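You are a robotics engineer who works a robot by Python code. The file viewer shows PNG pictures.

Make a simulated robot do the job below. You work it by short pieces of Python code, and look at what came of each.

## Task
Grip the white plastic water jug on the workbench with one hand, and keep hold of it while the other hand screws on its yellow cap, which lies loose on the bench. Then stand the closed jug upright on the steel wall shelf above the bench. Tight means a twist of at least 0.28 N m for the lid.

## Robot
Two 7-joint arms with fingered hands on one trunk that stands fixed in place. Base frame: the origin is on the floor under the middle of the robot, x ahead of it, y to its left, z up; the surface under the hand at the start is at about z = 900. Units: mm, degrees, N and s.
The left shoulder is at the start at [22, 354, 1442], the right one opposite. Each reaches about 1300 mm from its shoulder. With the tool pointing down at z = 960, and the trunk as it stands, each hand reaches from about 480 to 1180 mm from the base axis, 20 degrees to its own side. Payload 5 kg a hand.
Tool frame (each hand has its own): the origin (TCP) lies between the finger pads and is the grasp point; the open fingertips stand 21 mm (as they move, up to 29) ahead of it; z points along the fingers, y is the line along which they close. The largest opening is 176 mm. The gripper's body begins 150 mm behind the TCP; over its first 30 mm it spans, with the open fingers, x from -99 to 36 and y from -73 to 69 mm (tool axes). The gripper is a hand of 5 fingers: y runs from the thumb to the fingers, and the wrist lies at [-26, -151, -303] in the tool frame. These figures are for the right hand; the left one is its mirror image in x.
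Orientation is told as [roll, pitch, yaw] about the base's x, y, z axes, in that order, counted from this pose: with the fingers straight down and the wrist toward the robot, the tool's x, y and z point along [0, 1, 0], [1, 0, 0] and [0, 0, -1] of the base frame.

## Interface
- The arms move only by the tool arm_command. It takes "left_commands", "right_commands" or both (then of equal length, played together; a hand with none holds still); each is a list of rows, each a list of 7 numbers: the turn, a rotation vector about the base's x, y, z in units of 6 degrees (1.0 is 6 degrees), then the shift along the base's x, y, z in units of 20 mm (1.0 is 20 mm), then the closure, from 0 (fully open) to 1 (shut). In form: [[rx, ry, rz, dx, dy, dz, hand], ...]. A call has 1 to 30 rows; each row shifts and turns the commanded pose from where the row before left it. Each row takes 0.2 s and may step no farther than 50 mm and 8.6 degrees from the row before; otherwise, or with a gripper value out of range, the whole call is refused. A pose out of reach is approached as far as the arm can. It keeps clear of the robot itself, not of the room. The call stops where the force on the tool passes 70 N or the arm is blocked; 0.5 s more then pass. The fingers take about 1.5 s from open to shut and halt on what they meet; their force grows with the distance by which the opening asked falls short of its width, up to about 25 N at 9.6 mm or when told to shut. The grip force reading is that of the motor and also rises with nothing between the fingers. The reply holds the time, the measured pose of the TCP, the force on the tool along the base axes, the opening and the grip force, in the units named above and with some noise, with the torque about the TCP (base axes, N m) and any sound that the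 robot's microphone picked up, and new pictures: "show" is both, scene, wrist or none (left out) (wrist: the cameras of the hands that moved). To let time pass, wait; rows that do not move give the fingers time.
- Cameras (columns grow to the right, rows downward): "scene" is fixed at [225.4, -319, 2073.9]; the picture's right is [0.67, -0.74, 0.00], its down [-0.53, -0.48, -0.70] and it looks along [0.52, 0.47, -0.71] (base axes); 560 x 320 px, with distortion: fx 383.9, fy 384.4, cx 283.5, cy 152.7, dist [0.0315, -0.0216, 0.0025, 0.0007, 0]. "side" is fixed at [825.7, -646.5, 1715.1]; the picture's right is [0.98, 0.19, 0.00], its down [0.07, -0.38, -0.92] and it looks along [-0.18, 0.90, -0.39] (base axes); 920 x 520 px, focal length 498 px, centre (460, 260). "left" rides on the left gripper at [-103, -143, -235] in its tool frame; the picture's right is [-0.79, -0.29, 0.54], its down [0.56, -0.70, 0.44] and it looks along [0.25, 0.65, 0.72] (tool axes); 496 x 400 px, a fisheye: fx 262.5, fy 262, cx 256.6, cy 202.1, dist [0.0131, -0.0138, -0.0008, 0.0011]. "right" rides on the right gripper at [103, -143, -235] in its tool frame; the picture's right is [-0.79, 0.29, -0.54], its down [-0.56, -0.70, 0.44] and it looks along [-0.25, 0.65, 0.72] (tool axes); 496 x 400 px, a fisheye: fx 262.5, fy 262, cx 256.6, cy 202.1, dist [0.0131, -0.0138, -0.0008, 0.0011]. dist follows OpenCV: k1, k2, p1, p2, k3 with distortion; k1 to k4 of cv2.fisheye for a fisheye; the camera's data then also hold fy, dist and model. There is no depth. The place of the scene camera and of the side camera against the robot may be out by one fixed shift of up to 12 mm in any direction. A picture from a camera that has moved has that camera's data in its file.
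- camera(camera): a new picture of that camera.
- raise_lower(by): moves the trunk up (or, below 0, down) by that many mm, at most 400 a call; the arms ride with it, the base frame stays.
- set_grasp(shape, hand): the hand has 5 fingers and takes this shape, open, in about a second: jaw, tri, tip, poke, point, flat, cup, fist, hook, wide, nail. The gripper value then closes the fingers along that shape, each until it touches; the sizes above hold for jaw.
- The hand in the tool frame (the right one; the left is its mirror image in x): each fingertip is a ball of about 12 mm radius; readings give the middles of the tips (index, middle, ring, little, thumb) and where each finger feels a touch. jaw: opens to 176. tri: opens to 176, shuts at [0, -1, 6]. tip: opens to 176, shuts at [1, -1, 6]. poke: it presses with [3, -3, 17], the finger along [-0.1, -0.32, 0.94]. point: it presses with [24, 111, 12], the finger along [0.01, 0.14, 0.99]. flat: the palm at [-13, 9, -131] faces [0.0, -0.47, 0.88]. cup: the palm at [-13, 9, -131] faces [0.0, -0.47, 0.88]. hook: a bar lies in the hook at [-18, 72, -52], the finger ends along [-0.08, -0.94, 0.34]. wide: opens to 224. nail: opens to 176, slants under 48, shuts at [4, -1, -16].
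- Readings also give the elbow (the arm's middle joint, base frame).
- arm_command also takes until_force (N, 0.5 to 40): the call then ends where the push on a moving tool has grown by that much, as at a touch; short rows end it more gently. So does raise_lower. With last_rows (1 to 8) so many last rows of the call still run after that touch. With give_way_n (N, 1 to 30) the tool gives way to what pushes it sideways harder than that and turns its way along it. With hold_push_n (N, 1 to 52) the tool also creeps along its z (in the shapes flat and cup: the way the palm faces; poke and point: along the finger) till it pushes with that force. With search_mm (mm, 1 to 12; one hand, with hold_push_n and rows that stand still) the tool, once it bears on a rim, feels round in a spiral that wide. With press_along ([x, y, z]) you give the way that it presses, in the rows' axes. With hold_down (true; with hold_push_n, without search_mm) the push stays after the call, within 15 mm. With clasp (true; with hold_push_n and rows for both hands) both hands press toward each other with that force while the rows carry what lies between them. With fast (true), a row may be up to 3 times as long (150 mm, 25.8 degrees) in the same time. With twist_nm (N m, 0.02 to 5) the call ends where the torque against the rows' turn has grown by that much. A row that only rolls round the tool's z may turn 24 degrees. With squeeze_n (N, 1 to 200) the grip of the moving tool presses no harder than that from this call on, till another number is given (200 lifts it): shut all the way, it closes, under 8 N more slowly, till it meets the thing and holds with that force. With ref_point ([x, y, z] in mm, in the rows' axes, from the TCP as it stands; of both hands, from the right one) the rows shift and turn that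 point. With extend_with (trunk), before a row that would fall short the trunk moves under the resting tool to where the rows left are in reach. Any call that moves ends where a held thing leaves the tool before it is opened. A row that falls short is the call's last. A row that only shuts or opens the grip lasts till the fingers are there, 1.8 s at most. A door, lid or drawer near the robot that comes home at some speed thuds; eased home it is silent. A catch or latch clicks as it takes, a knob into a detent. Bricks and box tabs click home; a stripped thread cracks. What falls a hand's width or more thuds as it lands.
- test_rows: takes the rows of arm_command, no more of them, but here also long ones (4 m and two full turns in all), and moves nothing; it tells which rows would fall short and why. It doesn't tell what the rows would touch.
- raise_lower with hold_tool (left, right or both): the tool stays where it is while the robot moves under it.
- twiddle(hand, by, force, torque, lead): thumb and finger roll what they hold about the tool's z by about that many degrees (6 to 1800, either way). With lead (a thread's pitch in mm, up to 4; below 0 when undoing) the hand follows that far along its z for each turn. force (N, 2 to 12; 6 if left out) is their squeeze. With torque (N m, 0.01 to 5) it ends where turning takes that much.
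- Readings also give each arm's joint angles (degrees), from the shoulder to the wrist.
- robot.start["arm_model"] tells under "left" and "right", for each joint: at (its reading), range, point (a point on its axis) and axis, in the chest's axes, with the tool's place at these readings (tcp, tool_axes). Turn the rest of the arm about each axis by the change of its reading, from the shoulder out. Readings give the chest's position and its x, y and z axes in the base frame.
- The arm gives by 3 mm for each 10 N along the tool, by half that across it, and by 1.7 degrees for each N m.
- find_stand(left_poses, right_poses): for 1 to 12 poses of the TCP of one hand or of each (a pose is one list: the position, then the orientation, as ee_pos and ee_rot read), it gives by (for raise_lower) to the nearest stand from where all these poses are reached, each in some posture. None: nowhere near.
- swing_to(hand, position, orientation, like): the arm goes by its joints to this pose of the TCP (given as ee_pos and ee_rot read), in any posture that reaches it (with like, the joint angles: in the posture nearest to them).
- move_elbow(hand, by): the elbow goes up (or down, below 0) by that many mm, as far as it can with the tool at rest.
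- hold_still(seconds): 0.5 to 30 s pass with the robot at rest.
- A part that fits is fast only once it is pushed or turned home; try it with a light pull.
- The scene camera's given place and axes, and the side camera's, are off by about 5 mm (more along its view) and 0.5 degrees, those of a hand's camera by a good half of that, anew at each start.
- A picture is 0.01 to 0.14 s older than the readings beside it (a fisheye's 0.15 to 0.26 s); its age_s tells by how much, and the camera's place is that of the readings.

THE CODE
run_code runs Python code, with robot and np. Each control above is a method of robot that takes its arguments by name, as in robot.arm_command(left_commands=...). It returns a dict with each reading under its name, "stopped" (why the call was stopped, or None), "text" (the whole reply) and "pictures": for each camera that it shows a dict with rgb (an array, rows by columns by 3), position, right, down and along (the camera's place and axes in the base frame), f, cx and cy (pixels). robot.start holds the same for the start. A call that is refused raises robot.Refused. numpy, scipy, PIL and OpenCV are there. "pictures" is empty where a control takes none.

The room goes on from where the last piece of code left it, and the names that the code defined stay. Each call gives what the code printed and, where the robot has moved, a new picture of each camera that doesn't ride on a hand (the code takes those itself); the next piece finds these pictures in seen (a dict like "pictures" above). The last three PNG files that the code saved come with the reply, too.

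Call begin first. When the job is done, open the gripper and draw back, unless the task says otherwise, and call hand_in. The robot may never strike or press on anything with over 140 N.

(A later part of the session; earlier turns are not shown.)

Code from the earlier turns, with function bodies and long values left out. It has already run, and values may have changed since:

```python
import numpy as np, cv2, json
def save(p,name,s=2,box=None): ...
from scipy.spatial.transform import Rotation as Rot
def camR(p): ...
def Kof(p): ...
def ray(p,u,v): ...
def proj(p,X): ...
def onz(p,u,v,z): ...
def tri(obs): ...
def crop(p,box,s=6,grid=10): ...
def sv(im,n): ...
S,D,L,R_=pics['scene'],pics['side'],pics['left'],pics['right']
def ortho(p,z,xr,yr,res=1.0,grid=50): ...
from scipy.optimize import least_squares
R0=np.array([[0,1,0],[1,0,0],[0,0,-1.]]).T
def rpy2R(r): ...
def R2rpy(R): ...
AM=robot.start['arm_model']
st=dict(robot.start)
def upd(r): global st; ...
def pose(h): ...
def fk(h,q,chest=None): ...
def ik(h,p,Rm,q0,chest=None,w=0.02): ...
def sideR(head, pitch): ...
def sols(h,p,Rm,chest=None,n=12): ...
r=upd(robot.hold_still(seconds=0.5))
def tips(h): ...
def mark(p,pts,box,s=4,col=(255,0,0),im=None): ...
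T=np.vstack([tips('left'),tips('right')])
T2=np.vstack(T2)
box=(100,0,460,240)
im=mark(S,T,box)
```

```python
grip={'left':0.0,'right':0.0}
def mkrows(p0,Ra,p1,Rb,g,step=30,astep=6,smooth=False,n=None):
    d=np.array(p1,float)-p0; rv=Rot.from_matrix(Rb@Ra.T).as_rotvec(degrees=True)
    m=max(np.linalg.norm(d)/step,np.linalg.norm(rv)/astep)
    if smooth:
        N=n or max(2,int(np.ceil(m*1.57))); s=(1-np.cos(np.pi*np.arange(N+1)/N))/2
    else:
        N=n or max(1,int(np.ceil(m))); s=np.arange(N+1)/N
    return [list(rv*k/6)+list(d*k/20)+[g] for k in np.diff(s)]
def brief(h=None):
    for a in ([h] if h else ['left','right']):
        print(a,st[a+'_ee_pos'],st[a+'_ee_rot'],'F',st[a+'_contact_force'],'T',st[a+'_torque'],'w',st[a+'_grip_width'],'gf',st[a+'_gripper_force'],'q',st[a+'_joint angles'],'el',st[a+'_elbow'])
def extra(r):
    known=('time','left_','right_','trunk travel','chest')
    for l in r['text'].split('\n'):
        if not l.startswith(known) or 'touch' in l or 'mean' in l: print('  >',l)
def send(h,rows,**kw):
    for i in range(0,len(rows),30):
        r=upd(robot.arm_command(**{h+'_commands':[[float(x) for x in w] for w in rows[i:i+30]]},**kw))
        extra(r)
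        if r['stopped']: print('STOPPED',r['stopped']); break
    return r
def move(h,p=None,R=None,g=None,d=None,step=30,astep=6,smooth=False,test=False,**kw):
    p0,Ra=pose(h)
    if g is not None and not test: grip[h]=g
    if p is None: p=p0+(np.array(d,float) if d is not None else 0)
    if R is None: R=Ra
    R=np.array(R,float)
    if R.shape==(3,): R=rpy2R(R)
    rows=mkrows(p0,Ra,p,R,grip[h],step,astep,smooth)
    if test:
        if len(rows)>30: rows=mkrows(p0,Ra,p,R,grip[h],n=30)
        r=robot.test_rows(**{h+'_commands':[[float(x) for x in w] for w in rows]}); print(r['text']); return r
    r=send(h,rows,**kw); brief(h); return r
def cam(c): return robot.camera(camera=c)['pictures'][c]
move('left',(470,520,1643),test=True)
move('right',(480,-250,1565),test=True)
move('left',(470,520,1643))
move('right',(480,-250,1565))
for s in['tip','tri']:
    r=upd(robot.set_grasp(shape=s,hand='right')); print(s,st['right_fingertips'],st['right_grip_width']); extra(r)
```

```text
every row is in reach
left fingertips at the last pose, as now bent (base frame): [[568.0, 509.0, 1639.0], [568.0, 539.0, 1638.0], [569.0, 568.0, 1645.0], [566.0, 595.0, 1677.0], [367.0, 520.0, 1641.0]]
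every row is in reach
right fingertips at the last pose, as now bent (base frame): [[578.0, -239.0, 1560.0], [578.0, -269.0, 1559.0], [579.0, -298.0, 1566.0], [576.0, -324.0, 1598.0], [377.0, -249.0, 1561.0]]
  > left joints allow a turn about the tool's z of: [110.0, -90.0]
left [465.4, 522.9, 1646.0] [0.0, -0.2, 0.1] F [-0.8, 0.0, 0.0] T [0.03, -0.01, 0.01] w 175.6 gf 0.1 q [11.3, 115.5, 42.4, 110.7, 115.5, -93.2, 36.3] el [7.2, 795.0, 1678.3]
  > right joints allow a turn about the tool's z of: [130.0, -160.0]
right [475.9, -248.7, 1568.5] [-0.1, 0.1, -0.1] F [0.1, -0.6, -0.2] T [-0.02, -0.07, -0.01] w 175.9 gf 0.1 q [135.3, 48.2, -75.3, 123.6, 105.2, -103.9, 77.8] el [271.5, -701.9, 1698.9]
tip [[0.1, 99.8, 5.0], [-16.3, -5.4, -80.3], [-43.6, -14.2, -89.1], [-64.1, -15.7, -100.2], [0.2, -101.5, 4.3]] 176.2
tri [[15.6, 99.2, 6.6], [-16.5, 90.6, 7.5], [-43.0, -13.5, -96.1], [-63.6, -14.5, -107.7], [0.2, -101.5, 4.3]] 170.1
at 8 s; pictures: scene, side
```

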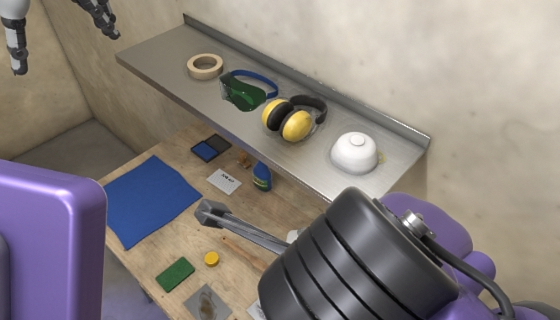

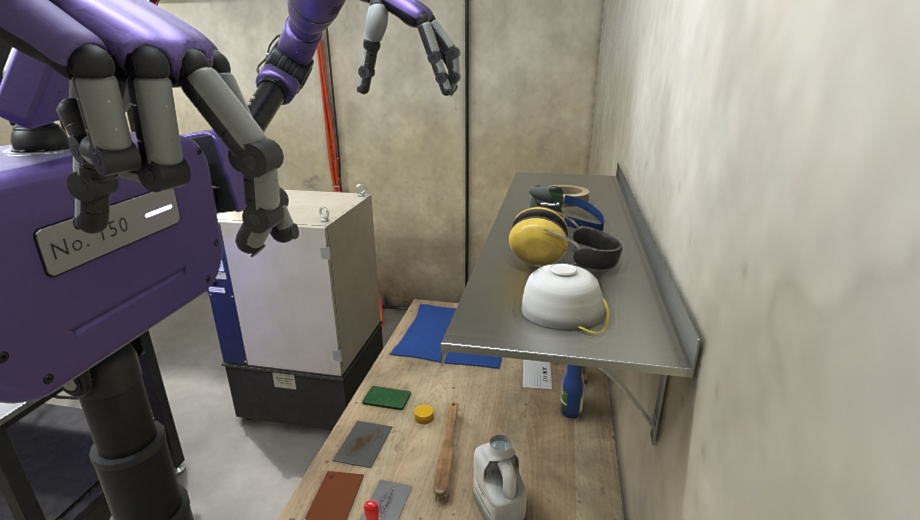

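```python
for g in[0.4,0.55,0.65,0.72,0.8]:
    r=send('right',[[0,0,0,0,0,0,g]]); print(g,st['right_grip_width'],np.array(st['right_fingertips'])[[0,1,4]].tolist())
grip['right']=0.5
move('right',(500,60,1200),(0,0,50),test=True)
move('right',(500,60,1200),(0,0,50))
p1=cam('right'); save(p1,'a.png',2)
```

```text
> left_mean force: [0.12, 0.0, 0.05]
  > right_mean force: [0.19, 0.17, 0.05]
  > right joints allow a turn about the tool's z of: [130.0, -160.0]
0.4 106.3 [[15.2, 64.9, 6.8], [-16.4, 64.5, 7.2], [-0.4, -67.4, 4.6]]
  > left_mean force: [-0.14, 0.08, -0.23]
  > right_mean force: [-0.02, 0.09, 0.04]
  > right joints allow a turn about the tool's z of: [130.0, -160.0]
0.55 79.5 [[15.2, 51.8, 7.0], [-16.3, 52.2, 6.9], [0.1, -54.1, 5.9]]
  > left_mean force: [-0.16, 0.09, -0.18]
  > right_mean force: [0.04, -0.2, -0.23]
  > right joints allow a turn about the tool's z of: [130.0, -160.0]
0.65 61.4 [[14.7, 42.7, 7.7], [-15.2, 42.9, 7.1], [0.6, -44.8, 5.1]]
  > left_mean force: [0.24, 0.14, -0.09]
  > right_mean force: [-0.13, 0.16, -0.01]
  > right joints allow a turn about the tool's z of: [130.0, -160.0]
0.72 47.7 [[15.7, 34.2, 6.7], [-15.9, 34.2, 6.2], [-0.4, -34.0, 3.9]]
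  > left_mean force: [-0.11, 0.1, -0.14]
  > right_mean force: [0.18, 0.1, -0.12]
  > right joints allow a turn about the tool's z of: [130.0, -160.0]
0.8 37.6 [[15.2, 30.6, 5.8], [-14.7, 29.9, 6.3], [0.0, -27.6, 4.7]]
every row is in reach
right fingertips at the last pose, as now bent (base frame): [[508.0, 93.0, 1195.0], [531.0, 73.0, 1195.0], [526.0, 22.0, 1299.0], [540.0, 8.0, 1310.0], [482.0, 39.0, 1197.0]]
  > right joints allow a turn about the tool's z of: [130.0, -220.0]
right [501.6, 61.0, 1200.0] [-0.1, 0.2, 50.1] F [-0.4, 0.7, -0.5] T [0.0, -0.01, -0.01] w 86.5 gf 0.1 q [101.9, 24.2, -91.3, 129.2, 67.2, -66.5, 62.2] el [483.8, -524.8, 1534.5]
at 20 s; pictures: scene, side, a.png
```

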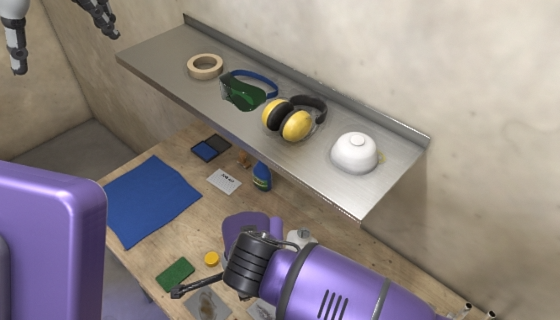

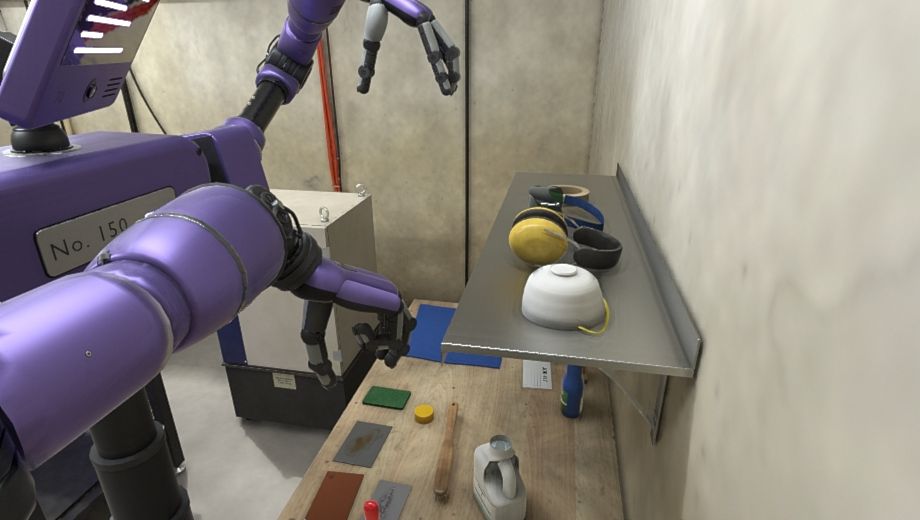

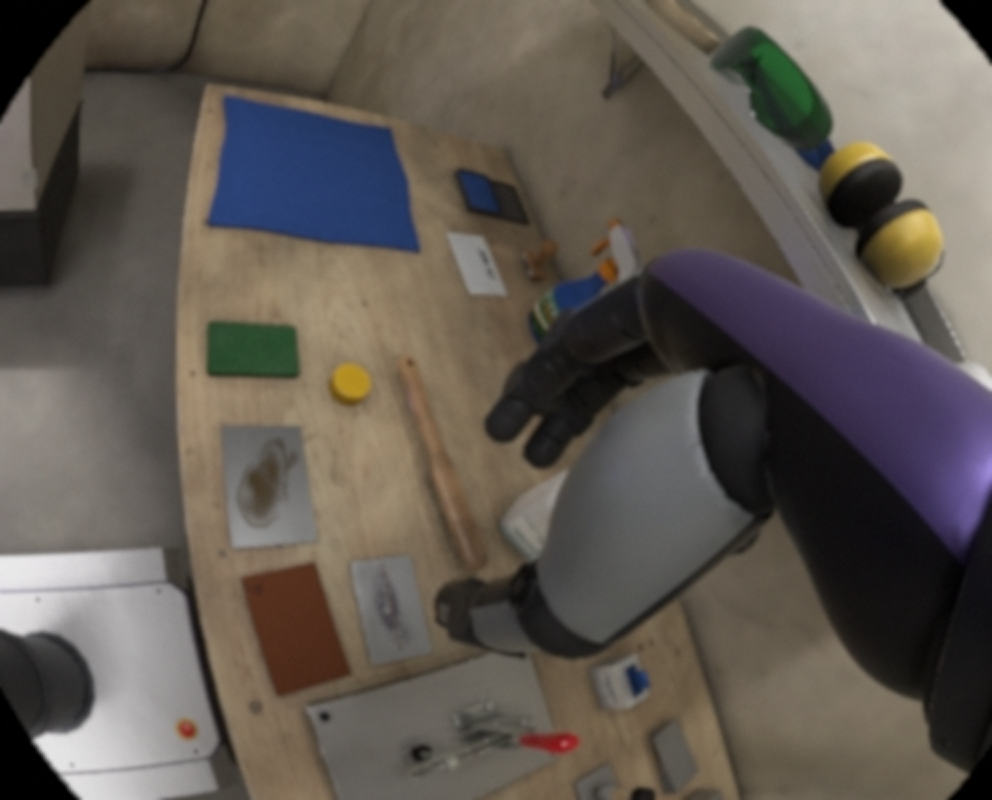

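```python
move('right',(545,290,1060),(0,0,90),test=True)
move('right',(545,290,1060),(0,0,90))
robot.hold_still(seconds=0.5)
p2=cam('right'); save(p2,'a.png',2)
move('right',(549,294,975),(0,0,90))
upd(robot.hold_still(seconds=0.5))
p3=cam('right'); save(p3,'b.png',2)
def yellow(p,box=None):
    im=np.asarray(p['rgb']); hsv=cv2.cvtColor(im,cv2.COLOR_RGB2HSV)
    m=((hsv[...,0]>17)&(hsv[...,0]<32)&(hsv[...,1]>150)&(hsv[...,2]>60)).astype(np.uint8)
    if box is not None:
        mm=np.zeros_like(m); mm[box[1]:box[3],box[0]:box[2]]=1; m*=mm
    n,lab,s,c=cv2.connectedComponentsWithStats(m)
    return [(s[i].tolist(),c[i].round(1).tolist()) for i in range(1,n) if s[i,4]>30]
for p in(p1,p2,p3): print(yellow(p))
```

```text
every row is in reach
right fingertips at the last pose, as now bent (base frame): [[528.0, 345.0, 1054.0], [558.0, 345.0, 1054.0], [586.0, 276.0, 1158.0], [607.0, 274.0, 1169.0], [543.0, 231.0, 1056.0]]
  > right joints allow a turn about the tool's z of: [120.0, -70.0]
right [543.4, 287.4, 1061.0] [0.2, -0.2, 90.1] F [-0.8, -0.5, 0.9] T [0.15, -0.12, -0.05] w 86.6 gf 0.1 q [88.6, 0.5, -95.9, 91.3, 86.4, -47.0, 1.3] el [521.4, -323.9, 1419.1]
  > right joints allow a turn about the tool's z of: [110.0, -70.0]
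right [546.5, 295.4, 975.8] [0.1, -0.4, 90.0] F [1.1, -0.1, -0.7] T [0.0, 0.02, -0.01] w 86.6 gf 0.0 q [82.5, -0.7, -99.6, 87.4, 81.9, -42.9, -0.5] el [515.6, -310.1, 1369.4]
[([413, 73, 20, 18, 166], [421.1, 80.8]), ([437, 113, 31, 20, 371], [451.3, 123.6]), ([165, 182, 20, 20, 307], [174.4, 191.7])]
[([189, 267, 31, 31, 743], [204.3, 282.2])]
[([206, 253, 39, 37, 1136], [225.1, 271.4]), ([390, 286, 4, 17, 51], [391.8, 294.9])]
at 25 s; pictures: scene, side, a.png, b.png
```

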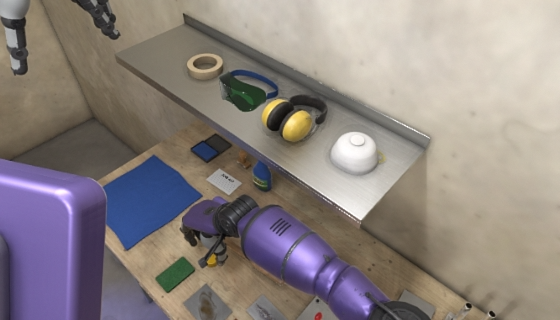

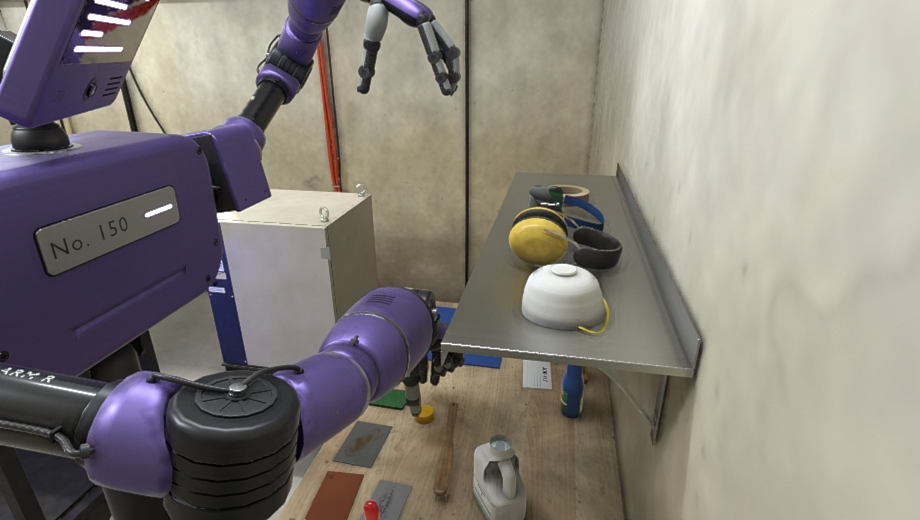

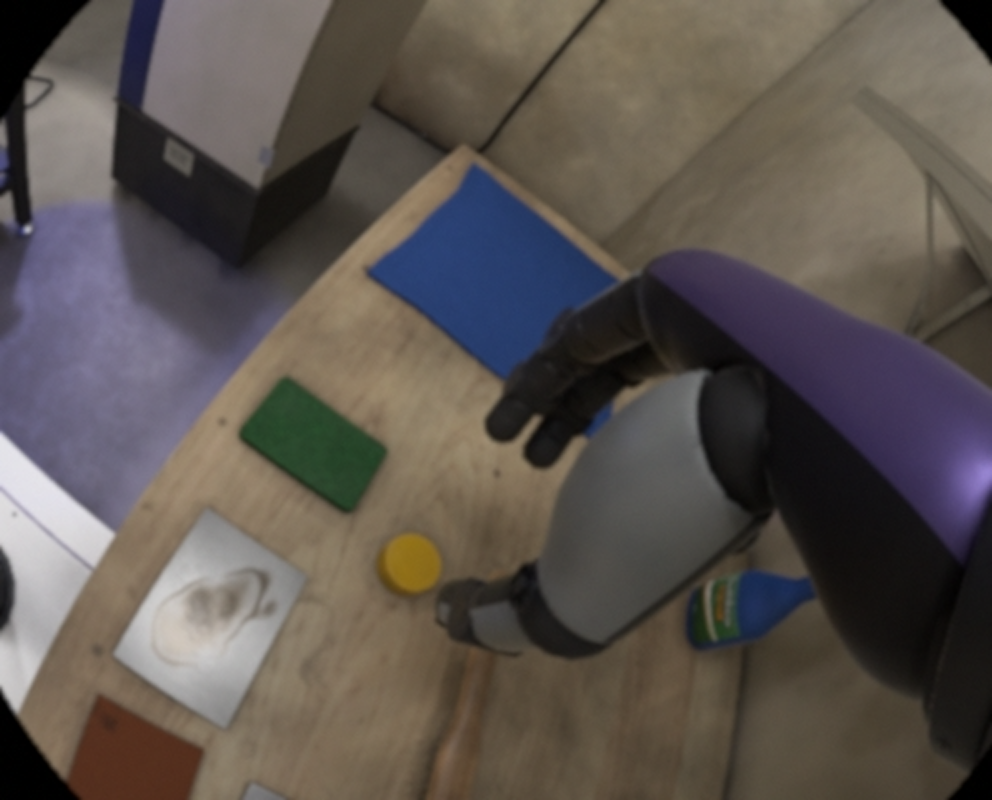

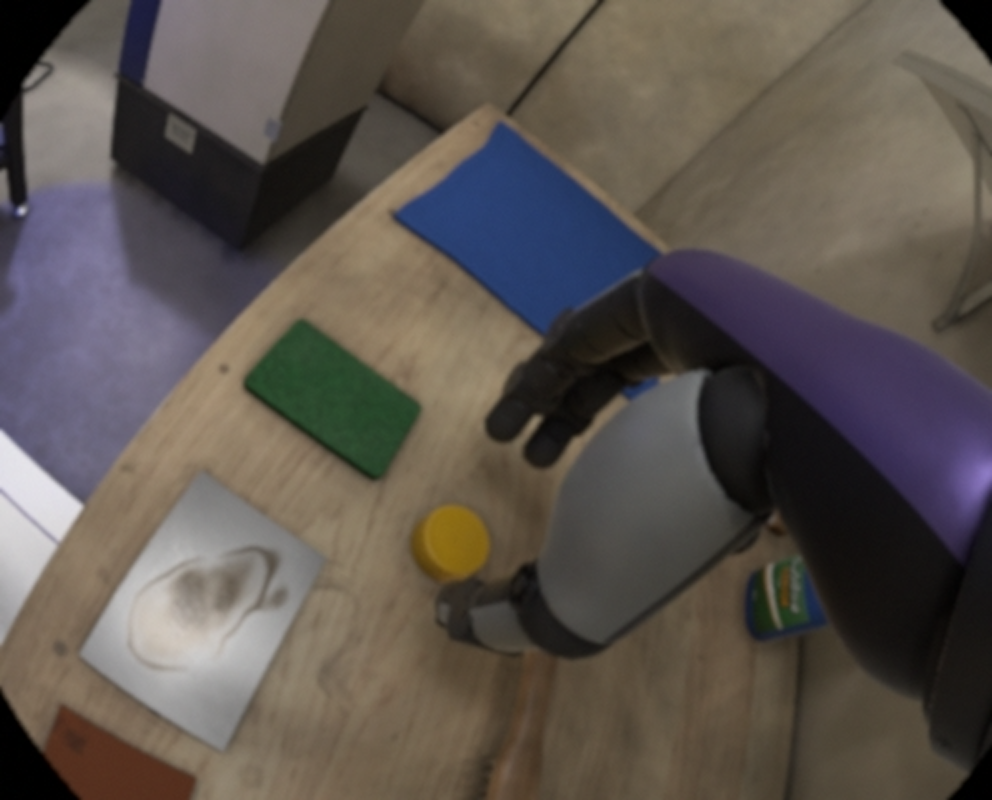

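```python
def ymask(p,c,rad):
    im=np.asarray(p['rgb']).astype(float)
    s=8; box=(int(c[0]-rad),int(c[1]-rad),int(c[0]+rad),int(c[1]+rad))
    sub=cv2.resize(im[box[1]:box[3],box[0]:box[2]],None,fx=s,fy=s,interpolation=cv2.INTER_CUBIC)
    sat=(sub[...,0]-sub[...,2])/(sub[...,0]+sub[...,2]+20)
    inn=np.median(sat[rad*s-20:rad*s+20,rad*s-20:rad*s+20]); out=np.median(np.r_[sat[0],sat[-1],sat[:,0],sat[:,-1]])
    m=(sat>out+(inn-out)*0.45).astype(np.uint8)
    cs,_=cv2.findContours(m,cv2.RETR_EXTERNAL,cv2.CHAIN_APPROX_NONE); c_=max(cs,key=cv2.contourArea)[:,0].astype(float)
    return (c_+.5)/s-.5+box[:2]
ang=np.linspace(0,2*np.pi,24,endpoint=False); DIRS=np.stack([np.cos(ang),np.sin(ang)],1)
def circ(c,r,n=72,R=np.eye(3)):
    a=np.linspace(0,2*np.pi,n,endpoint=False); return np.array(c,float)+(np.stack([r*np.cos(a),r*np.sin(a),0*a],1))@R.T
def cylsup(p,c,r,h):
    P=np.vstack([circ(c,r),circ(np.array(c)+[0,0,h],r)]); return (proj(p,P)@DIRS.T).max(0)
obs=[(p1,ymask(p1,(174,192),16)),(p2,ymask(p2,(204,282),22)),(p3,ymask(p3,(225,271),26))]
f=lambda x:np.concatenate([cylsup(p,x[:3],x[3],x[4])-(c@DIRS.T).max(0) for p,c in obs])
s=least_squares(f,[549,296,900,24,22],loss='soft_l1',f_scale=.5); print(s.x,np.std(s.fun))
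for p,c in[(D,ymask(D,(424,413),16)),(S,ymask(S,(211,258),12)),(L,ymask(L,(397,322),11))]:
    s2=least_squares(lambda x:cylsup(p,[x[0],x[1],900],x[2],x[3])-(c@DIRS.T).max(0),[549,296,24,22]); print(s2.x,np.std(s2.fun))
print('knot',tri([(p1,96.3,186.2),(p2,110.8,210.8),(p3,111.5,184.2)]))
print('plate corner',tri([(p1,150.5,213),(p2,153,287),(p3,163,279)]))
print('plate corner',tri([(p1,158.5,270.5),(p2,113,364),(p3,112.5,375)]))
for h,p in(('right',p3),):
    sv(mark(p,np.vstack([tips('right'),pose('right')[0]]),(180,170,320,340),6),'a.png')
```

```text
[539.63 285.67 919.27  21.89  17.84] 0.6644110940302966
[555.11 280.82  22.05  20.05] 0.07531410394579682
[543.37 294.99  22.7   18.71] 0.08647859364056819
[551.62 292.5   26.99   0.  ] 0.13698683186199995
knot (array([360.7, 311. , 908.5]), [2.6, 1.9, 1.0])
plate corner (array([477.4, 242.2, 915.3]), [1.1, 0.8, 1.6])
plate corner (array([475.2, 116. , 909.3]), [1.9, 1.5, 1.5])
at 25 s; pictures: a.png
```

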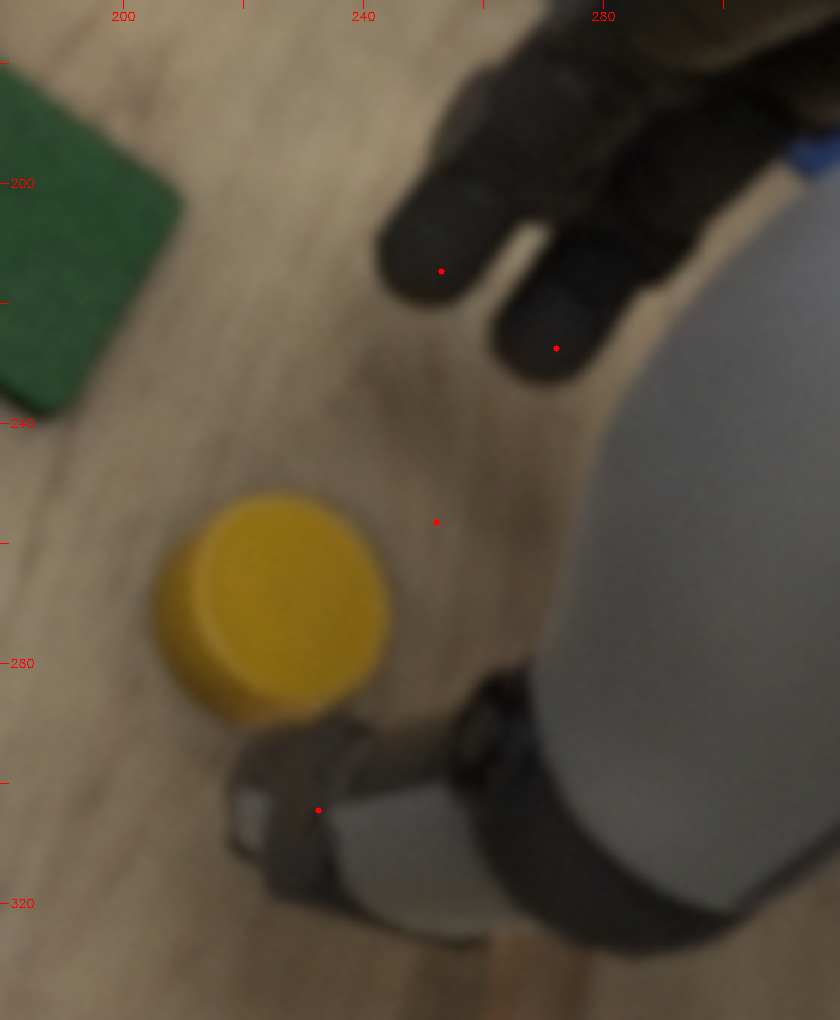

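```python
views=[p1,p2,p3]
for P,rpy in[((549,294,1000),(0,0,55)),((520,300,1020),(0,0,25)),((540,180,1030),(0,0,25)),((540,200,1000),(0,0,70)),((540,330,1010),(0,0,105))]:
    move('right',P,rpy); upd(robot.hold_still(seconds=0.5)); views.append(cam('right'))
sv(np.vstack([np.hstack([np.asarray(v['rgb']) for v in views[3:6]]),np.hstack([np.asarray(v['rgb']) for v in [views[6],views[7],views[2]]])]),'a.png')
```

```text
> right joints allow a turn about the tool's z of: [70.0, -100.0]
right [549.9, 293.6, 999.1] [-0.3, 0.1, 54.8] F [0.6, 0.6, -0.8] T [0.04, 0.0, 0.0] w 86.6 gf 0.1 q [82.2, -2.0, -97.6, 97.5, 50.0, -60.2, 55.2] el [511.7, -298.8, 1366.0]
  > right joints allow a turn about the tool's z of: [40.0, -140.0]
right [520.1, 298.3, 1020.2] [0.3, 0.3, 24.9] F [-0.5, -0.4, -0.4] T [0.0, -0.01, -0.05] w 86.6 gf 0.0 q [73.2, -9.2, -90.3, 99.5, 36.4, -90.0, 81.4] el [486.8, -235.5, 1295.5]
  > right joints allow a turn about the tool's z of: [100.0, -200.0]
right [540.1, 178.5, 1028.3] [0.5, -0.5, 25.1] F [0.1, -0.8, -0.4] T [0.0, 0.03, -0.03] w 86.6 gf 0.0 q [74.0, 4.9, -89.3, 113.7, 36.7, -90.1, 80.8] el [500.9, -362.3, 1297.0]
  > right joints allow a turn about the tool's z of: [140.0, -130.0]
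right [540.6, 201.5, 999.2] [-0.2, 0.0, 69.8] F [-0.2, -1.0, -1.4] T [-0.01, -0.02, -0.01] w 86.6 gf 0.1 q [77.3, 10.6, -92.5, 106.2, 56.6, -56.5, 31.9] el [505.0, -411.5, 1324.3]
  > right joints allow a turn about the tool's z of: [110.0, -40.0]
right [539.7, 330.3, 1010.5] [-0.1, 0.1, 105.2] F [0.1, -0.3, 0.9] T [0.1, -0.03, -0.03] w 86.6 gf 0.0 q [77.8, -6.4, -88.9, 77.8, 91.3, -55.6, -25.6] el [500.5, -260.9, 1331.3]
at 38 s; pictures: scene, side, a.png
```

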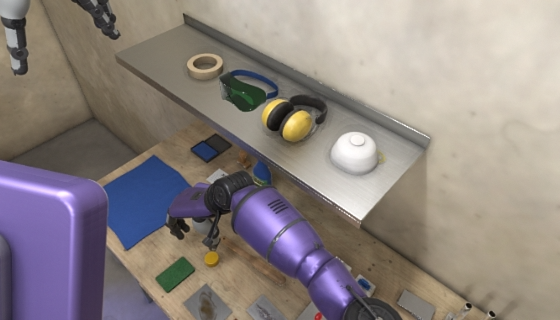

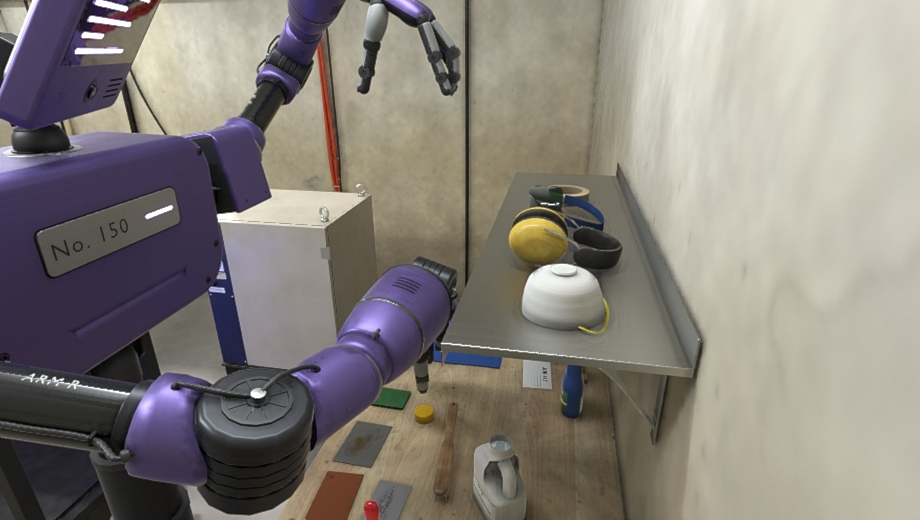

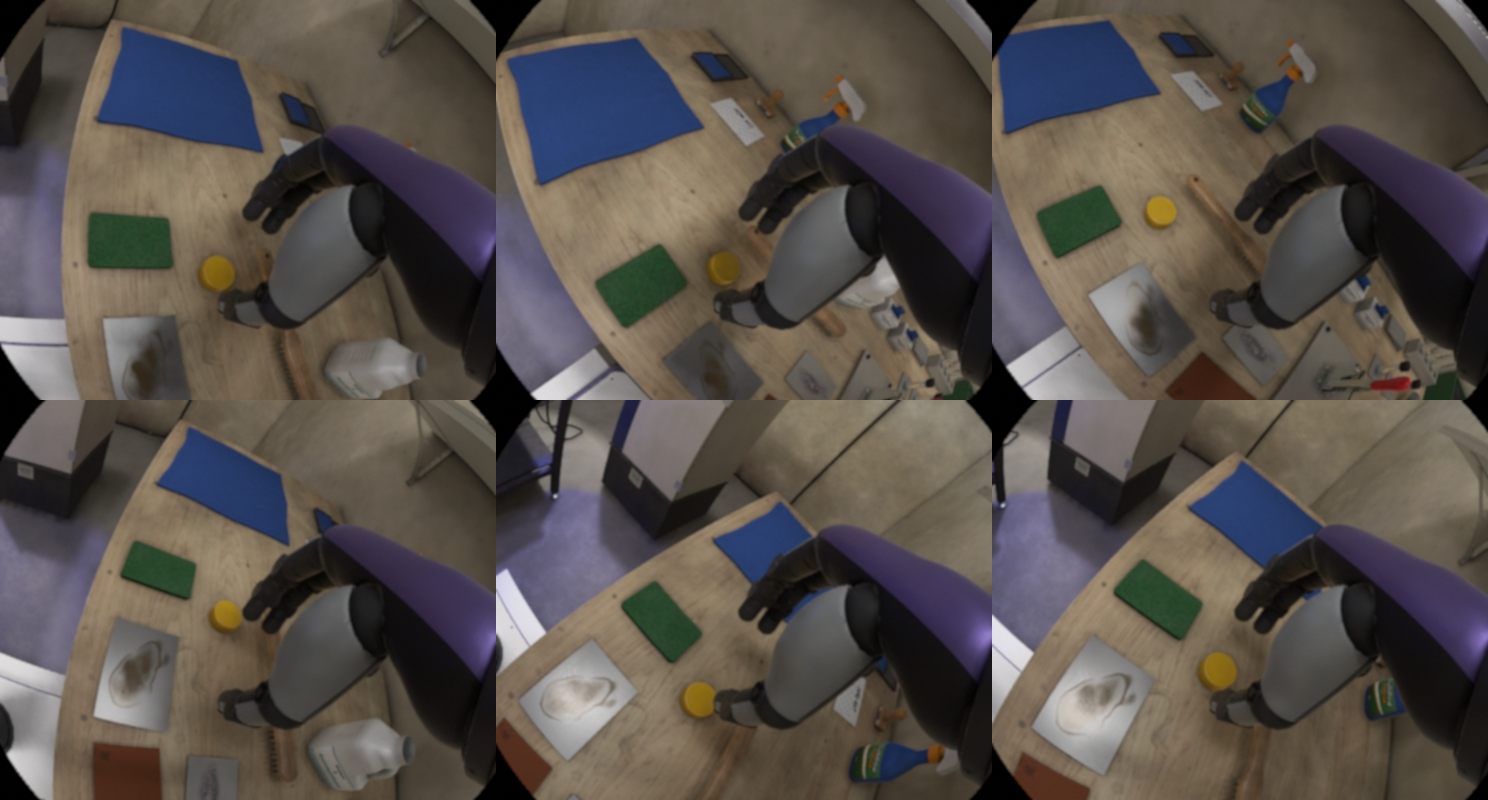

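```python
def patch(p,c,z,half,res=1.0):
    a=np.arange(-half,half+1)*res; Y,X=np.meshgrid(c[1]+a,c[0]+a)
    P=np.stack([X.ravel(),Y.ravel(),np.full(X.size,z)],1)
    uv=proj(p,P).reshape(X.shape+(2,)).astype(np.float32)
    return cv2.remap(np.asarray(p['rgb']),uv[...,0],uv[...,1],cv2.INTER_CUBIC).astype(np.float32),uv
handmaskR=np.zeros((400,496),np.uint8)
cv2.fillPoly(handmaskR,[np.array([[235,215],[250,180],[280,150],[335,118],[400,135],[496,195],[496,400],[455,400],[440,345],[385,285],[300,337],[250,335],[212,315],[214,285],[262,270],[268,240]])],1)
feats=[(363,312),(590,430),(480,245),(478,120),(390,248),(388,125),(578,88),(510,90),(703,535),(378,545),(700,860),(765,465),(845,470),(768,595),(487,385),(487,315),(382,388),(380,315),(470,95),(385,95),(368,140),(425,185),(540,45),(800,530)]
def match(ref,p,c,z=900,half=22,srch=16,hm=None):
    a,uva=patch(ref,c,z,half); b,uv=patch(p,c,z,half+srch)
    for u,pp in((uva,ref),(uv[srch-6:-srch+6,srch-6:-srch+6],p)):
        H,W=np.asarray(pp['rgb']).shape[:2]
        if u[...,0].min()<2 or u[...,1].min()<2 or u[...,0].max()>W-3 or u[...,1].max()>H-3: return None
        if hm is not None and pp.get('model')=='fisheye' and hm[u[...,1].astype(int),u[...,0].astype(int)].any(): return None
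    def hp(x):
        x=np.log(x+15); return cv2.GaussianBlur(x,(0,0),1.5)-cv2.GaussianBlur(x,(0,0),8)
    r=cv2.matchTemplate(hp(b),hp(a),cv2.TM_CCOEFF_NORMED); i,j=np.unravel_index(r.argmax(),r.shape)
    if r.max()<0.7 or min(i,j)==0 or max(i,j)==2*srch: return None
    di=(r[i-1,j]-r[i+1,j])/(2*(r[i-1,j]-2*r[i,j]+r[i+1,j])); dj=(r[i,j-1]-r[i,j+1])/(2*(r[i,j-1]-2*r[i,j]+r[i,j+1]))
    return proj(p,[c[0]+i+di-srch,c[1]+j+dj-srch,z])[0]
OBS=[]
for k,c in enumerate(feats):
    best=[]
    for ri,ref in enumerate(views):
        o=[(vi,match(ref,v,c,hm=handmaskR)) for vi,v in enumerate(views)]; o=[(a,b) for a,b in o if b is not None]
        if len(o)>len(best): best=o
    if len(best)>=3: OBS+= [(k,a,b) for a,b in best]
print(len(OBS),sorted(set(o[0] for o in OBS)))
def corr(p,e):
    q=dict(p); Rc=camR(p); q['position']=np.array(p['position'])+Rc.T@e[:3]
    Rn=Rot.from_rotvec(e[3:6],degrees=True).as_matrix()@Rc
    q['right'],q['down'],q['along']=Rn; return q
ks=sorted(set(o[0] for o in OBS)); nV=len(views)
thick={14:8,15:8,16:8,17:8,8:3,9:3,10:3}
def fba(x):
    e=x[:6]; zb=x[6]; P=x[7:7+3*len(ks)].reshape(-1,3); E=x[7+3*len(ks):].reshape(-1,6)
    V=[corr(v,e+E[i]) for i,v in enumerate(views)]
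    r=[(proj(V[vi],P[ks.index(k)])[0]-uv)/0.4 for k,vi,uv in OBS]
    return np.r_[np.concatenate(r),e[:3]/3,e[3:]/0.4,[(P[i,2]-zb-thick.get(k,0.5))/(3 if k in thick else 1) for i,k in enumerate(ks)],(E[:,:3]/0.5).ravel(),(E[:,3:]/0.12).ravel()]
x0=np.r_[np.zeros(6),900,np.array([[*feats[k],900] for k in ks]).ravel(),np.zeros(6*nV)]
s=least_squares(fba,x0,loss='soft_l1',max_nfev=30)
eR=s.x[:6]; print(eR,s.x[6],np.std(s.fun[:2*len(OBS)])*.4); print(s.x[7+3*len(ks):].reshape(-1,6))
cov=np.linalg.inv(s.jac.T@s.jac); print(np.sqrt(np.diag(cov))[:7])
FP={k:s.x[7+3*i:10+3*i] for i,k in enumerate(ks)}
Ev=s.x[7+3*len(ks):].reshape(-1,6)
for i,v in enumerate(views):
    v=corr(v,eR+Ev[i]); c=proj(v,[548,292,910])[0]; c_=ymask(v,c,int(8000/np.linalg.norm(v['position']-[548,292,910]))+2)
    s2=least_squares(lambda x:cylsup(v,[x[0],x[1],s.x[6]],x[2],20)-(c_@DIRS.T).max(0),[549,296,23]); print(i,s2.x,np.std(s2.fun))
```

```text
105 [0, 1, 2, 3, 4, 5, 8, 9, 10, 11, 12, 13, 14, 15, 16, 17, 18, 19, 20, 21, 23]
[ 4.66  1.09  1.31 -0.03 -0.19  0.18] 905.25674223002 0.2950316961228913
[[ 0.12 -0.09 -0.15 -0.04 -0.06 -0.  ]
 [ 0.   -0.02  0.49 -0.06 -0.06  0.04]
 [ 0.04  0.08 -0.    0.03  0.01  0.04]
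 [-0.01 -0.01  0.12 -0.05 -0.03 -0.06]
 [ 0.15  0.18  0.23  0.07 -0.01  0.05]
 [-0.11 -0.14 -0.75  0.01  0.12 -0.02]
 [ 0.17  0.01 -0.12  0.04 -0.06 -0.02]
 [-0.34  0.03  0.04 -0.    0.1  -0.01]]
[2.41 1.92 2.83 0.17 0.16 0.23 4.15]
0 [550.2  294.04  22.  ] 0.11892081377024635
1 [550.23 293.84  22.76] 0.18723476370895872
2 [550.68 294.29  22.81] 0.1573358453179323
3 [550.7  292.98  23.08] 0.3792303907872959
4 [549.02 293.32  22.91] 0.262655875916788
5 [550.16 293.74  22.59] 0.17327545135368247
6 [550.34 294.38  22.64] 0.19030992149689172
7 [550.2  293.32  22.6 ] 0.5499702170746739
at 38 s; pictures: none, as the robot has not moved
```

```python
def camc(c):
    p=cam(c); return corr(p,EC[c]) if c in EC else p
EC={'right':eR}
move('right',(550,292,965),(0,0,90),g=0.55)
move('right',(550,292,940),(0,0,90))
p4=camc('right'); 
r=move('right',(550,292,912),(0,0,90),step=3,until_force=3)
print(r['text'])
p5=camc('right')
sv(np.hstack([mark(p,circ((550.2,293.8,922),22.7,24),(180,170,320,340),5) for p in(p4,p5)]),'a.png')
```

```text
> right joints allow a turn about the tool's z of: [110.0, -60.0]
right [550.9, 293.7, 965.7] [0.2, -0.4, 90.0] F [-0.3, -0.5, 0.7] T [0.11, -0.02, 0.02] w 78.6 gf 0.1 q [76.9, -0.1, -94.0, 86.7, 77.6, -48.0, -2.9] el [505.9, -318.8, 1319.5]
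  > right joints allow a turn about the tool's z of: [110.0, -60.0]
right [548.9, 290.7, 940.8] [-0.1, 0.3, 90.3] F [0.1, 0.0, 0.3] T [0.03, -0.03, -0.03] w 79.4 gf 0.0 q [75.8, -0.5, -95.6, 85.7, 76.7, -46.9, -3.3] el [502.2, -312.4, 1312.6]
  > right joints allow a turn about the tool's z of: [100.0, -60.0]
  > stopped in row 9 (right hand): the force on the tool changed by as much as was asked; the commanded pose now lies on the row's line, as far along as the tool got
STOPPED stopped in row 9 (right hand): the force on the tool changed by as much as was asked; the commanded pose now lies on the row's line, as far along as the tool got
right [549.5, 291.7, 922.0] [0.0, 0.1, 90.3] F [0.5, -0.2, 1.3] T [-0.04, -0.04, 0.0] w 79.7 gf 0.0 q [74.2, -0.5, -96.0, 84.6, 76.1, -46.0, -4.5] el [500.5, -314.8, 1300.3]
time: 41.9
left_ee_pos: [466.7, 523.4, 1645.7]
left_ee_rot: [0.0, 0.0, 0.0]
left_contact_force: [-0.9, -0.5, 0.2]
left_torque: [0.02, -0.01, 0.0]
left_grip_width: 175.6
left_gripper_force: 0.0
left_shape: jaw
left_fingertips: [[-10.9, 99.8, 5.6], [19.8, 100.6, 6.2], [48.4, 101.6, 0.1], [74.6, 97.9, -32.5], [-0.5, -100.9, 3.7]]
left_joint angles: [11.2, 115.5, 42.3, 110.7, 115.5, -93.2, 36.2]
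left_elbow: [5.3, 794.2, 1679.8]
right_ee_pos: [549.5, 291.7, 922.0]
right_ee_rot: [0.0, 0.1, 90.3]
right_contact_force: [0.5, -0.2, 1.3]
right_torque: [-0.04, -0.04, 0.0]
right_grip_width: 79.7
right_gripper_force: 0.0
right_shape: tri
right_fingertips: [[14.5, 51.7, 6.5], [-14.8, 51.9, 6.9], [-43.5, -12.1, -97.2], [-63.5, -13.4, -107.3], [0.0, -54.5, 4.5]]
right_joint angles: [74.2, -0.5, -96.0, 84.6, 76.1, -46.0, -4.5]
right_elbow: [500.5, -314.8, 1300.3]
right joints allow a turn about the tool's z of: [100.0, -60.0]
trunk travel left (down, up): [-601.0, 200.0]
chest position: [22.6, 0.5, 1442.7]
chest axes: [[0.9997, 0.0, -0.023], [0.0, 1.0, -0.0001], [0.023, 0.0001, 0.9997]]
stopped in row 9 (right hand): the force on the tool changed by as much as was asked; the commanded pose now lies on the row's line, as far along as the tool got
at 42 s; pictures: scene, side, a.png
```

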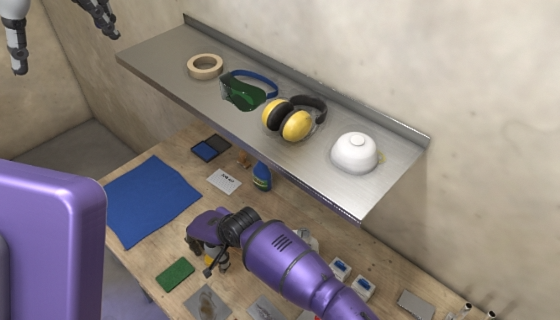

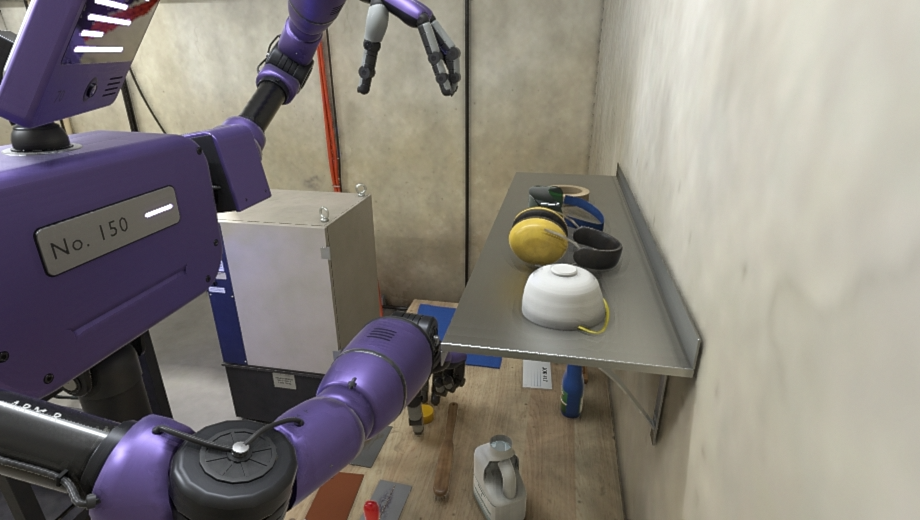

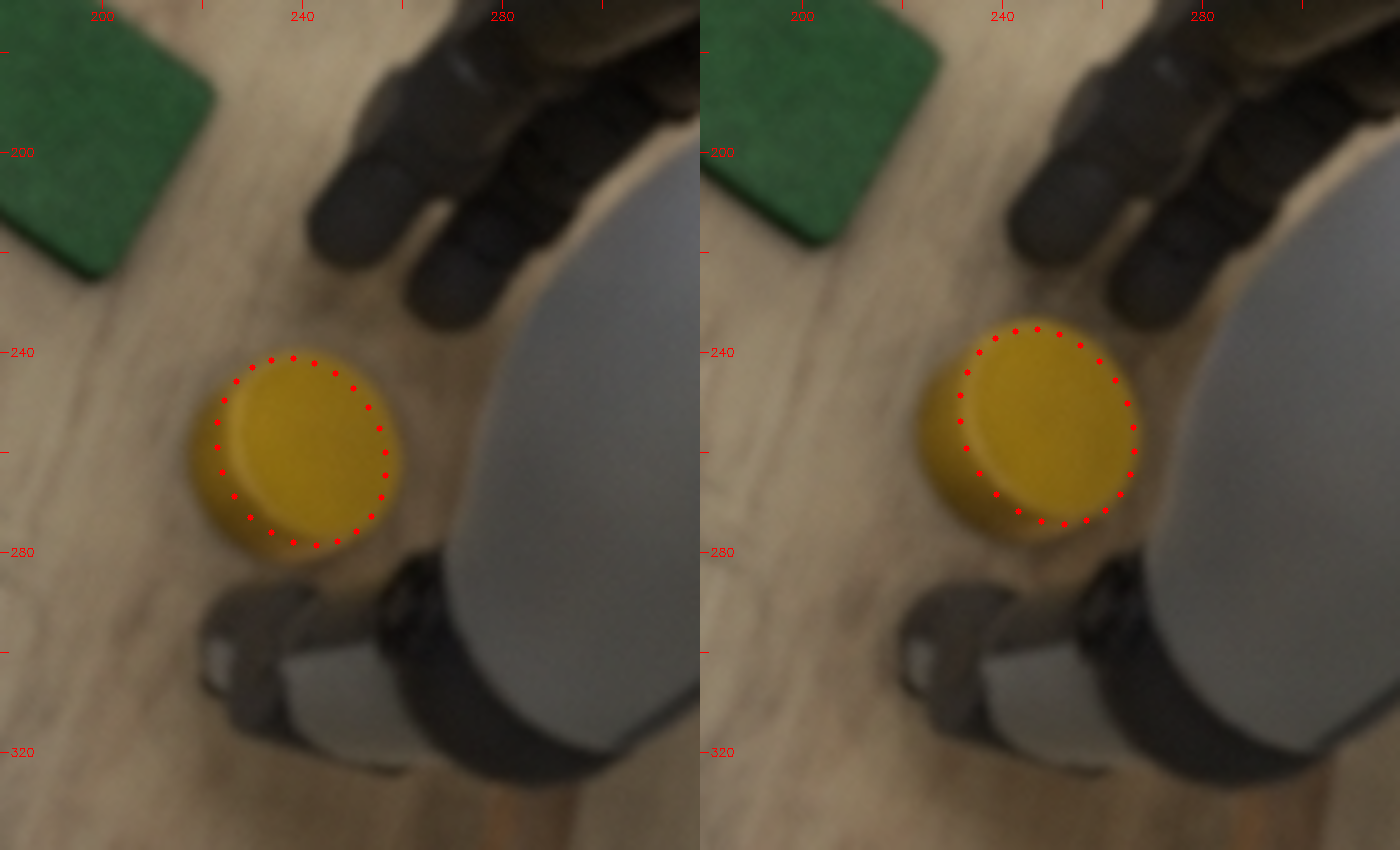

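```python
r=send('right',[[0,0,0,0,0,0.03,0.55]]+[[0,0,0,0,0,0,g] for g in (0.6,0.65,0.69)]); brief('right')
r=send('right',[[0,0,0,0,0,0,1.0]]+[[0,0,0,0,0,0,1.0]]*3,squeeze_n=14); grip['right']=1.0
brief('right'); print(st['right_fingertips'])
pa=camc('right'); Pa=pose('right')
move('right',d=(0,0,40),step=8); print(st['right_fingertips'])
pb=camc('right'); Pb=pose('right')
sv(np.hstack([mark(p,circ(P[0]+P[1]@[0,1.8,0],22.7,24,P[1]),(180,170,320,340),5) for p,P in((pa,Pa),(pb,Pb))]),'a.png')
```

```text
> left_mean force: [-0.04, -0.03, -0.06]
  > right_mean force: [-0.22, -0.07, 0.41]
  > right_touch: [-, -, -, -, [6.4, -46.5, 23.2]]
  > right joints allow a turn about the tool's z of: [110.0, -60.0]
right [550.4, 290.1, 921.6] [0.1, 0.1, 89.9] F [0.0, -0.2, 0.5] T [-0.03, -0.02, 0.0] w 54.6 gf 0.1 q [74.2, -0.5, -96.0, 84.6, 75.8, -46.1, -3.9] el [497.9, -314.5, 1301.0]
  > left_mean force: [0.06, 0.15, -0.17]
  > right_mean force: [0.13, -0.26, 0.66]
  > right_touch: [[10.8, 22.0, 6.3], [-12.2, 22.5, 5.9], -, -, [0.5, -23.3, 3.9]]
  > right joints allow a turn about the tool's z of: [110.0, -60.0]
right [550.4, 290.1, 921.6] [-0.1, 0.1, 89.8] F [-0.9, 0.5, 1.3] T [0.01, 0.01, -0.02] w 38.7 gf 14.2 q [74.2, -0.5, -96.0, 84.6, 75.7, -46.0, -3.8] el [497.9, -314.5, 1301.0]
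[[15.2, 31.1, 6.1], [-15.9, 31.2, 7.4], [-44.1, -11.9, -110.2], [-64.1, -11.0, -120.2], [1.0, -33.4, 5.4]]
  > right_touch: [[11.3, 19.7, 5.5], [-11.8, 19.7, 4.9], -, -, [-0.1, -24.3, 4.1]]
  > right joints allow a turn about the tool's z of: [110.0, -70.0]
right [550.9, 291.1, 961.5] [-0.1, 0.1, 89.8] F [0.2, -0.4, -0.2] T [0.01, 0.01, -0.04] w 38.1 gf 14.1 q [76.4, -0.1, -93.9, 86.6, 76.9, -48.5, -2.7] el [502.4, -318.0, 1317.4]
[[14.2, 29.9, 5.5], [-16.1, 29.0, 6.3], [-44.0, -7.6, -114.7], [-65.2, -8.5, -124.0], [-0.4, -32.5, 5.3]]
at 48 s; pictures: scene, side, a.png
```

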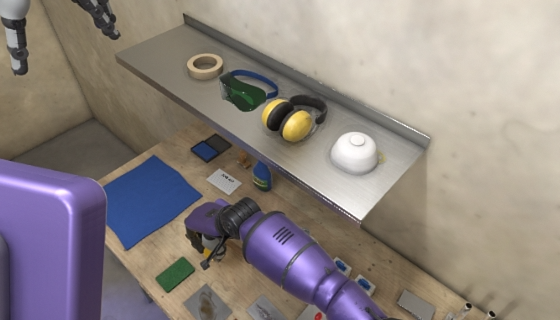

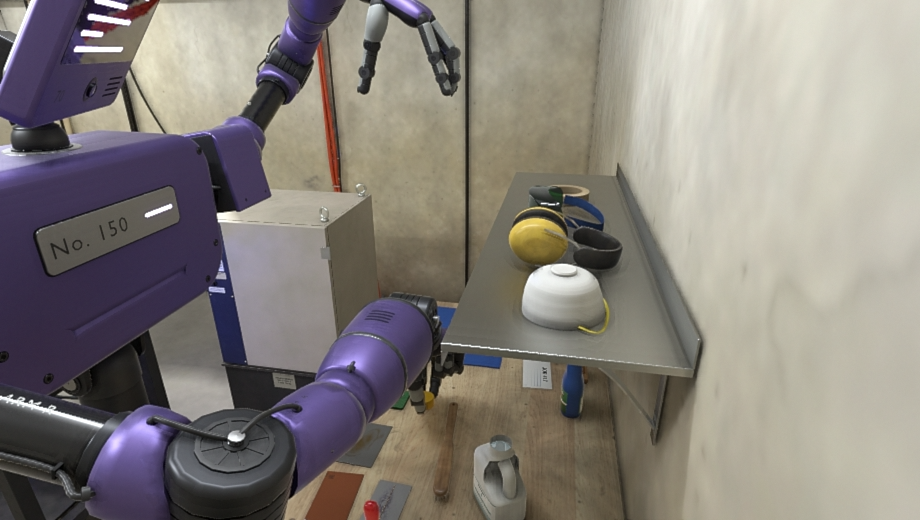

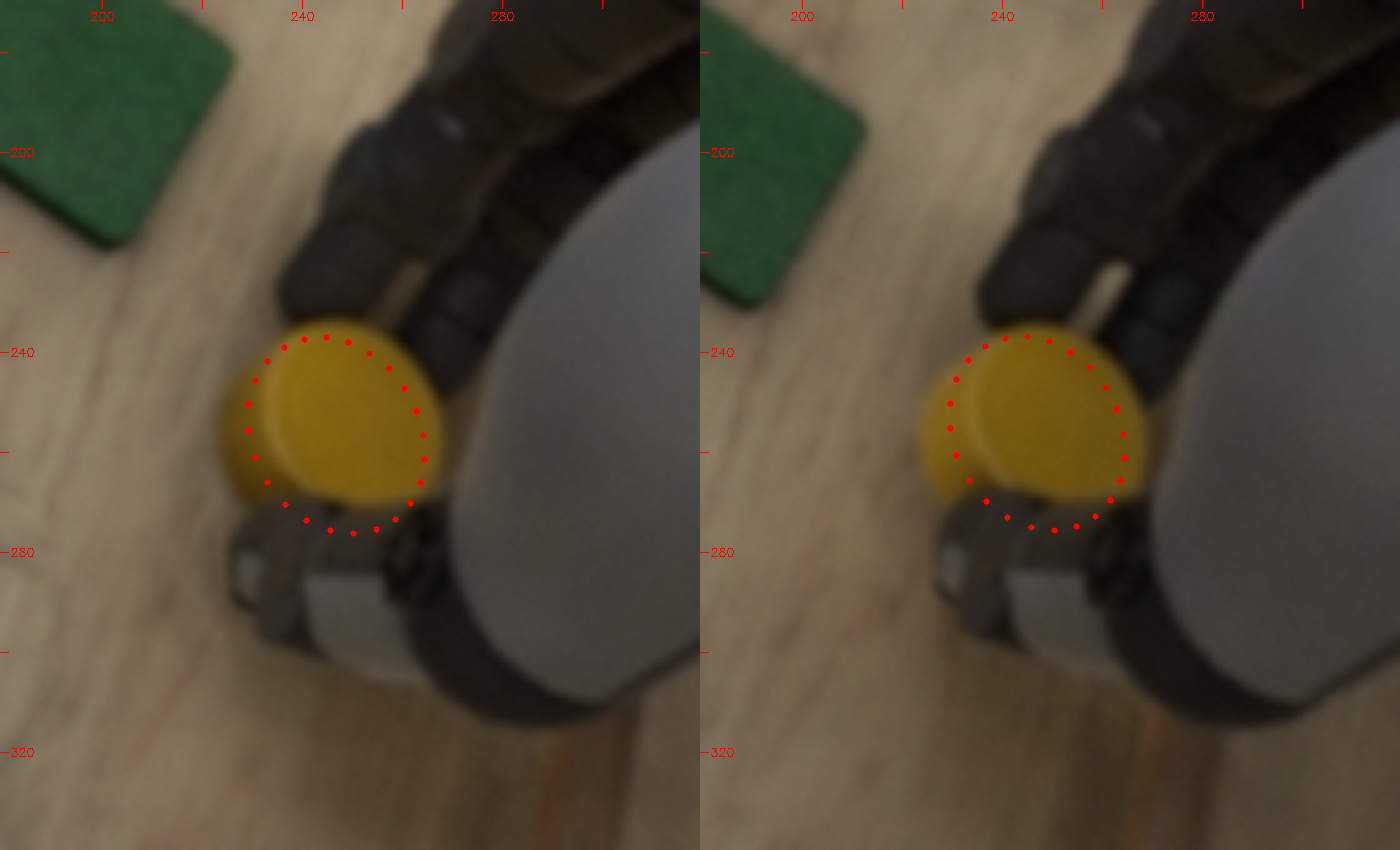

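```python
move('right',(530,270,1200),(0,0,80))
move('right',(500,-250,1220),(0,0,50))
Rl=sideR(-45,30); print(R2rpy(Rl))
move('left',(470,500,1200),R=sideR(-20,45),test=True)
```

```text
> right_touch: [[11.0, 20.5, 5.2], [-12.4, 20.1, 5.3], -, -, [0.6, -24.9, 3.3]]
  > right joints allow a turn about the tool's z of: [110.0, -90.0]
right [532.2, 268.9, 1200.6] [-0.1, 0.0, 80.2] F [0.1, -1.1, -0.1] T [-0.04, 0.01, 0.01] w 38.0 gf 14.5 q [92.8, 3.0, -83.9, 98.9, 81.3, -60.4, 18.3] el [521.9, -340.6, 1463.1]
  > right_touch: [[11.1, 20.5, 5.3], [-11.2, 19.9, 4.6], -, -, [0.2, -24.0, 5.4]]
  > right joints allow a turn about the tool's z of: [20.0, -210.0]
right [498.7, -251.1, 1222.1] [0.6, 0.1, 49.9] F [0.2, 0.9, -1.1] T [-0.09, 0.06, 0.01] w 36.9 gf 13.7 q [92.0, 69.3, -78.1, 141.2, 85.5, -63.5, 25.3] el [231.5, -806.7, 1459.0]
[-60.   0.  45.]
left hand would fall short: row 8, 9, 10, 11, 12, 13, 14, 15 (row 8: joint 4 at its end (1 is at the shoulder); short by 30.0 mm and 6.0 degrees; the last pose is in reach with the trunk moved by -400.0 mm; with extend_with the robot looks for a place from which the rows are in reach)
left fingertips at the last pose, as now bent (base frame): [[516.0, 587.0, 1204.0], [497.0, 594.0, 1183.0], [473.0, 603.0, 1167.0], [433.0, 615.0, 1171.0], [439.0, 401.0, 1198.0]]
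at 55 s; pictures: scene, side
```

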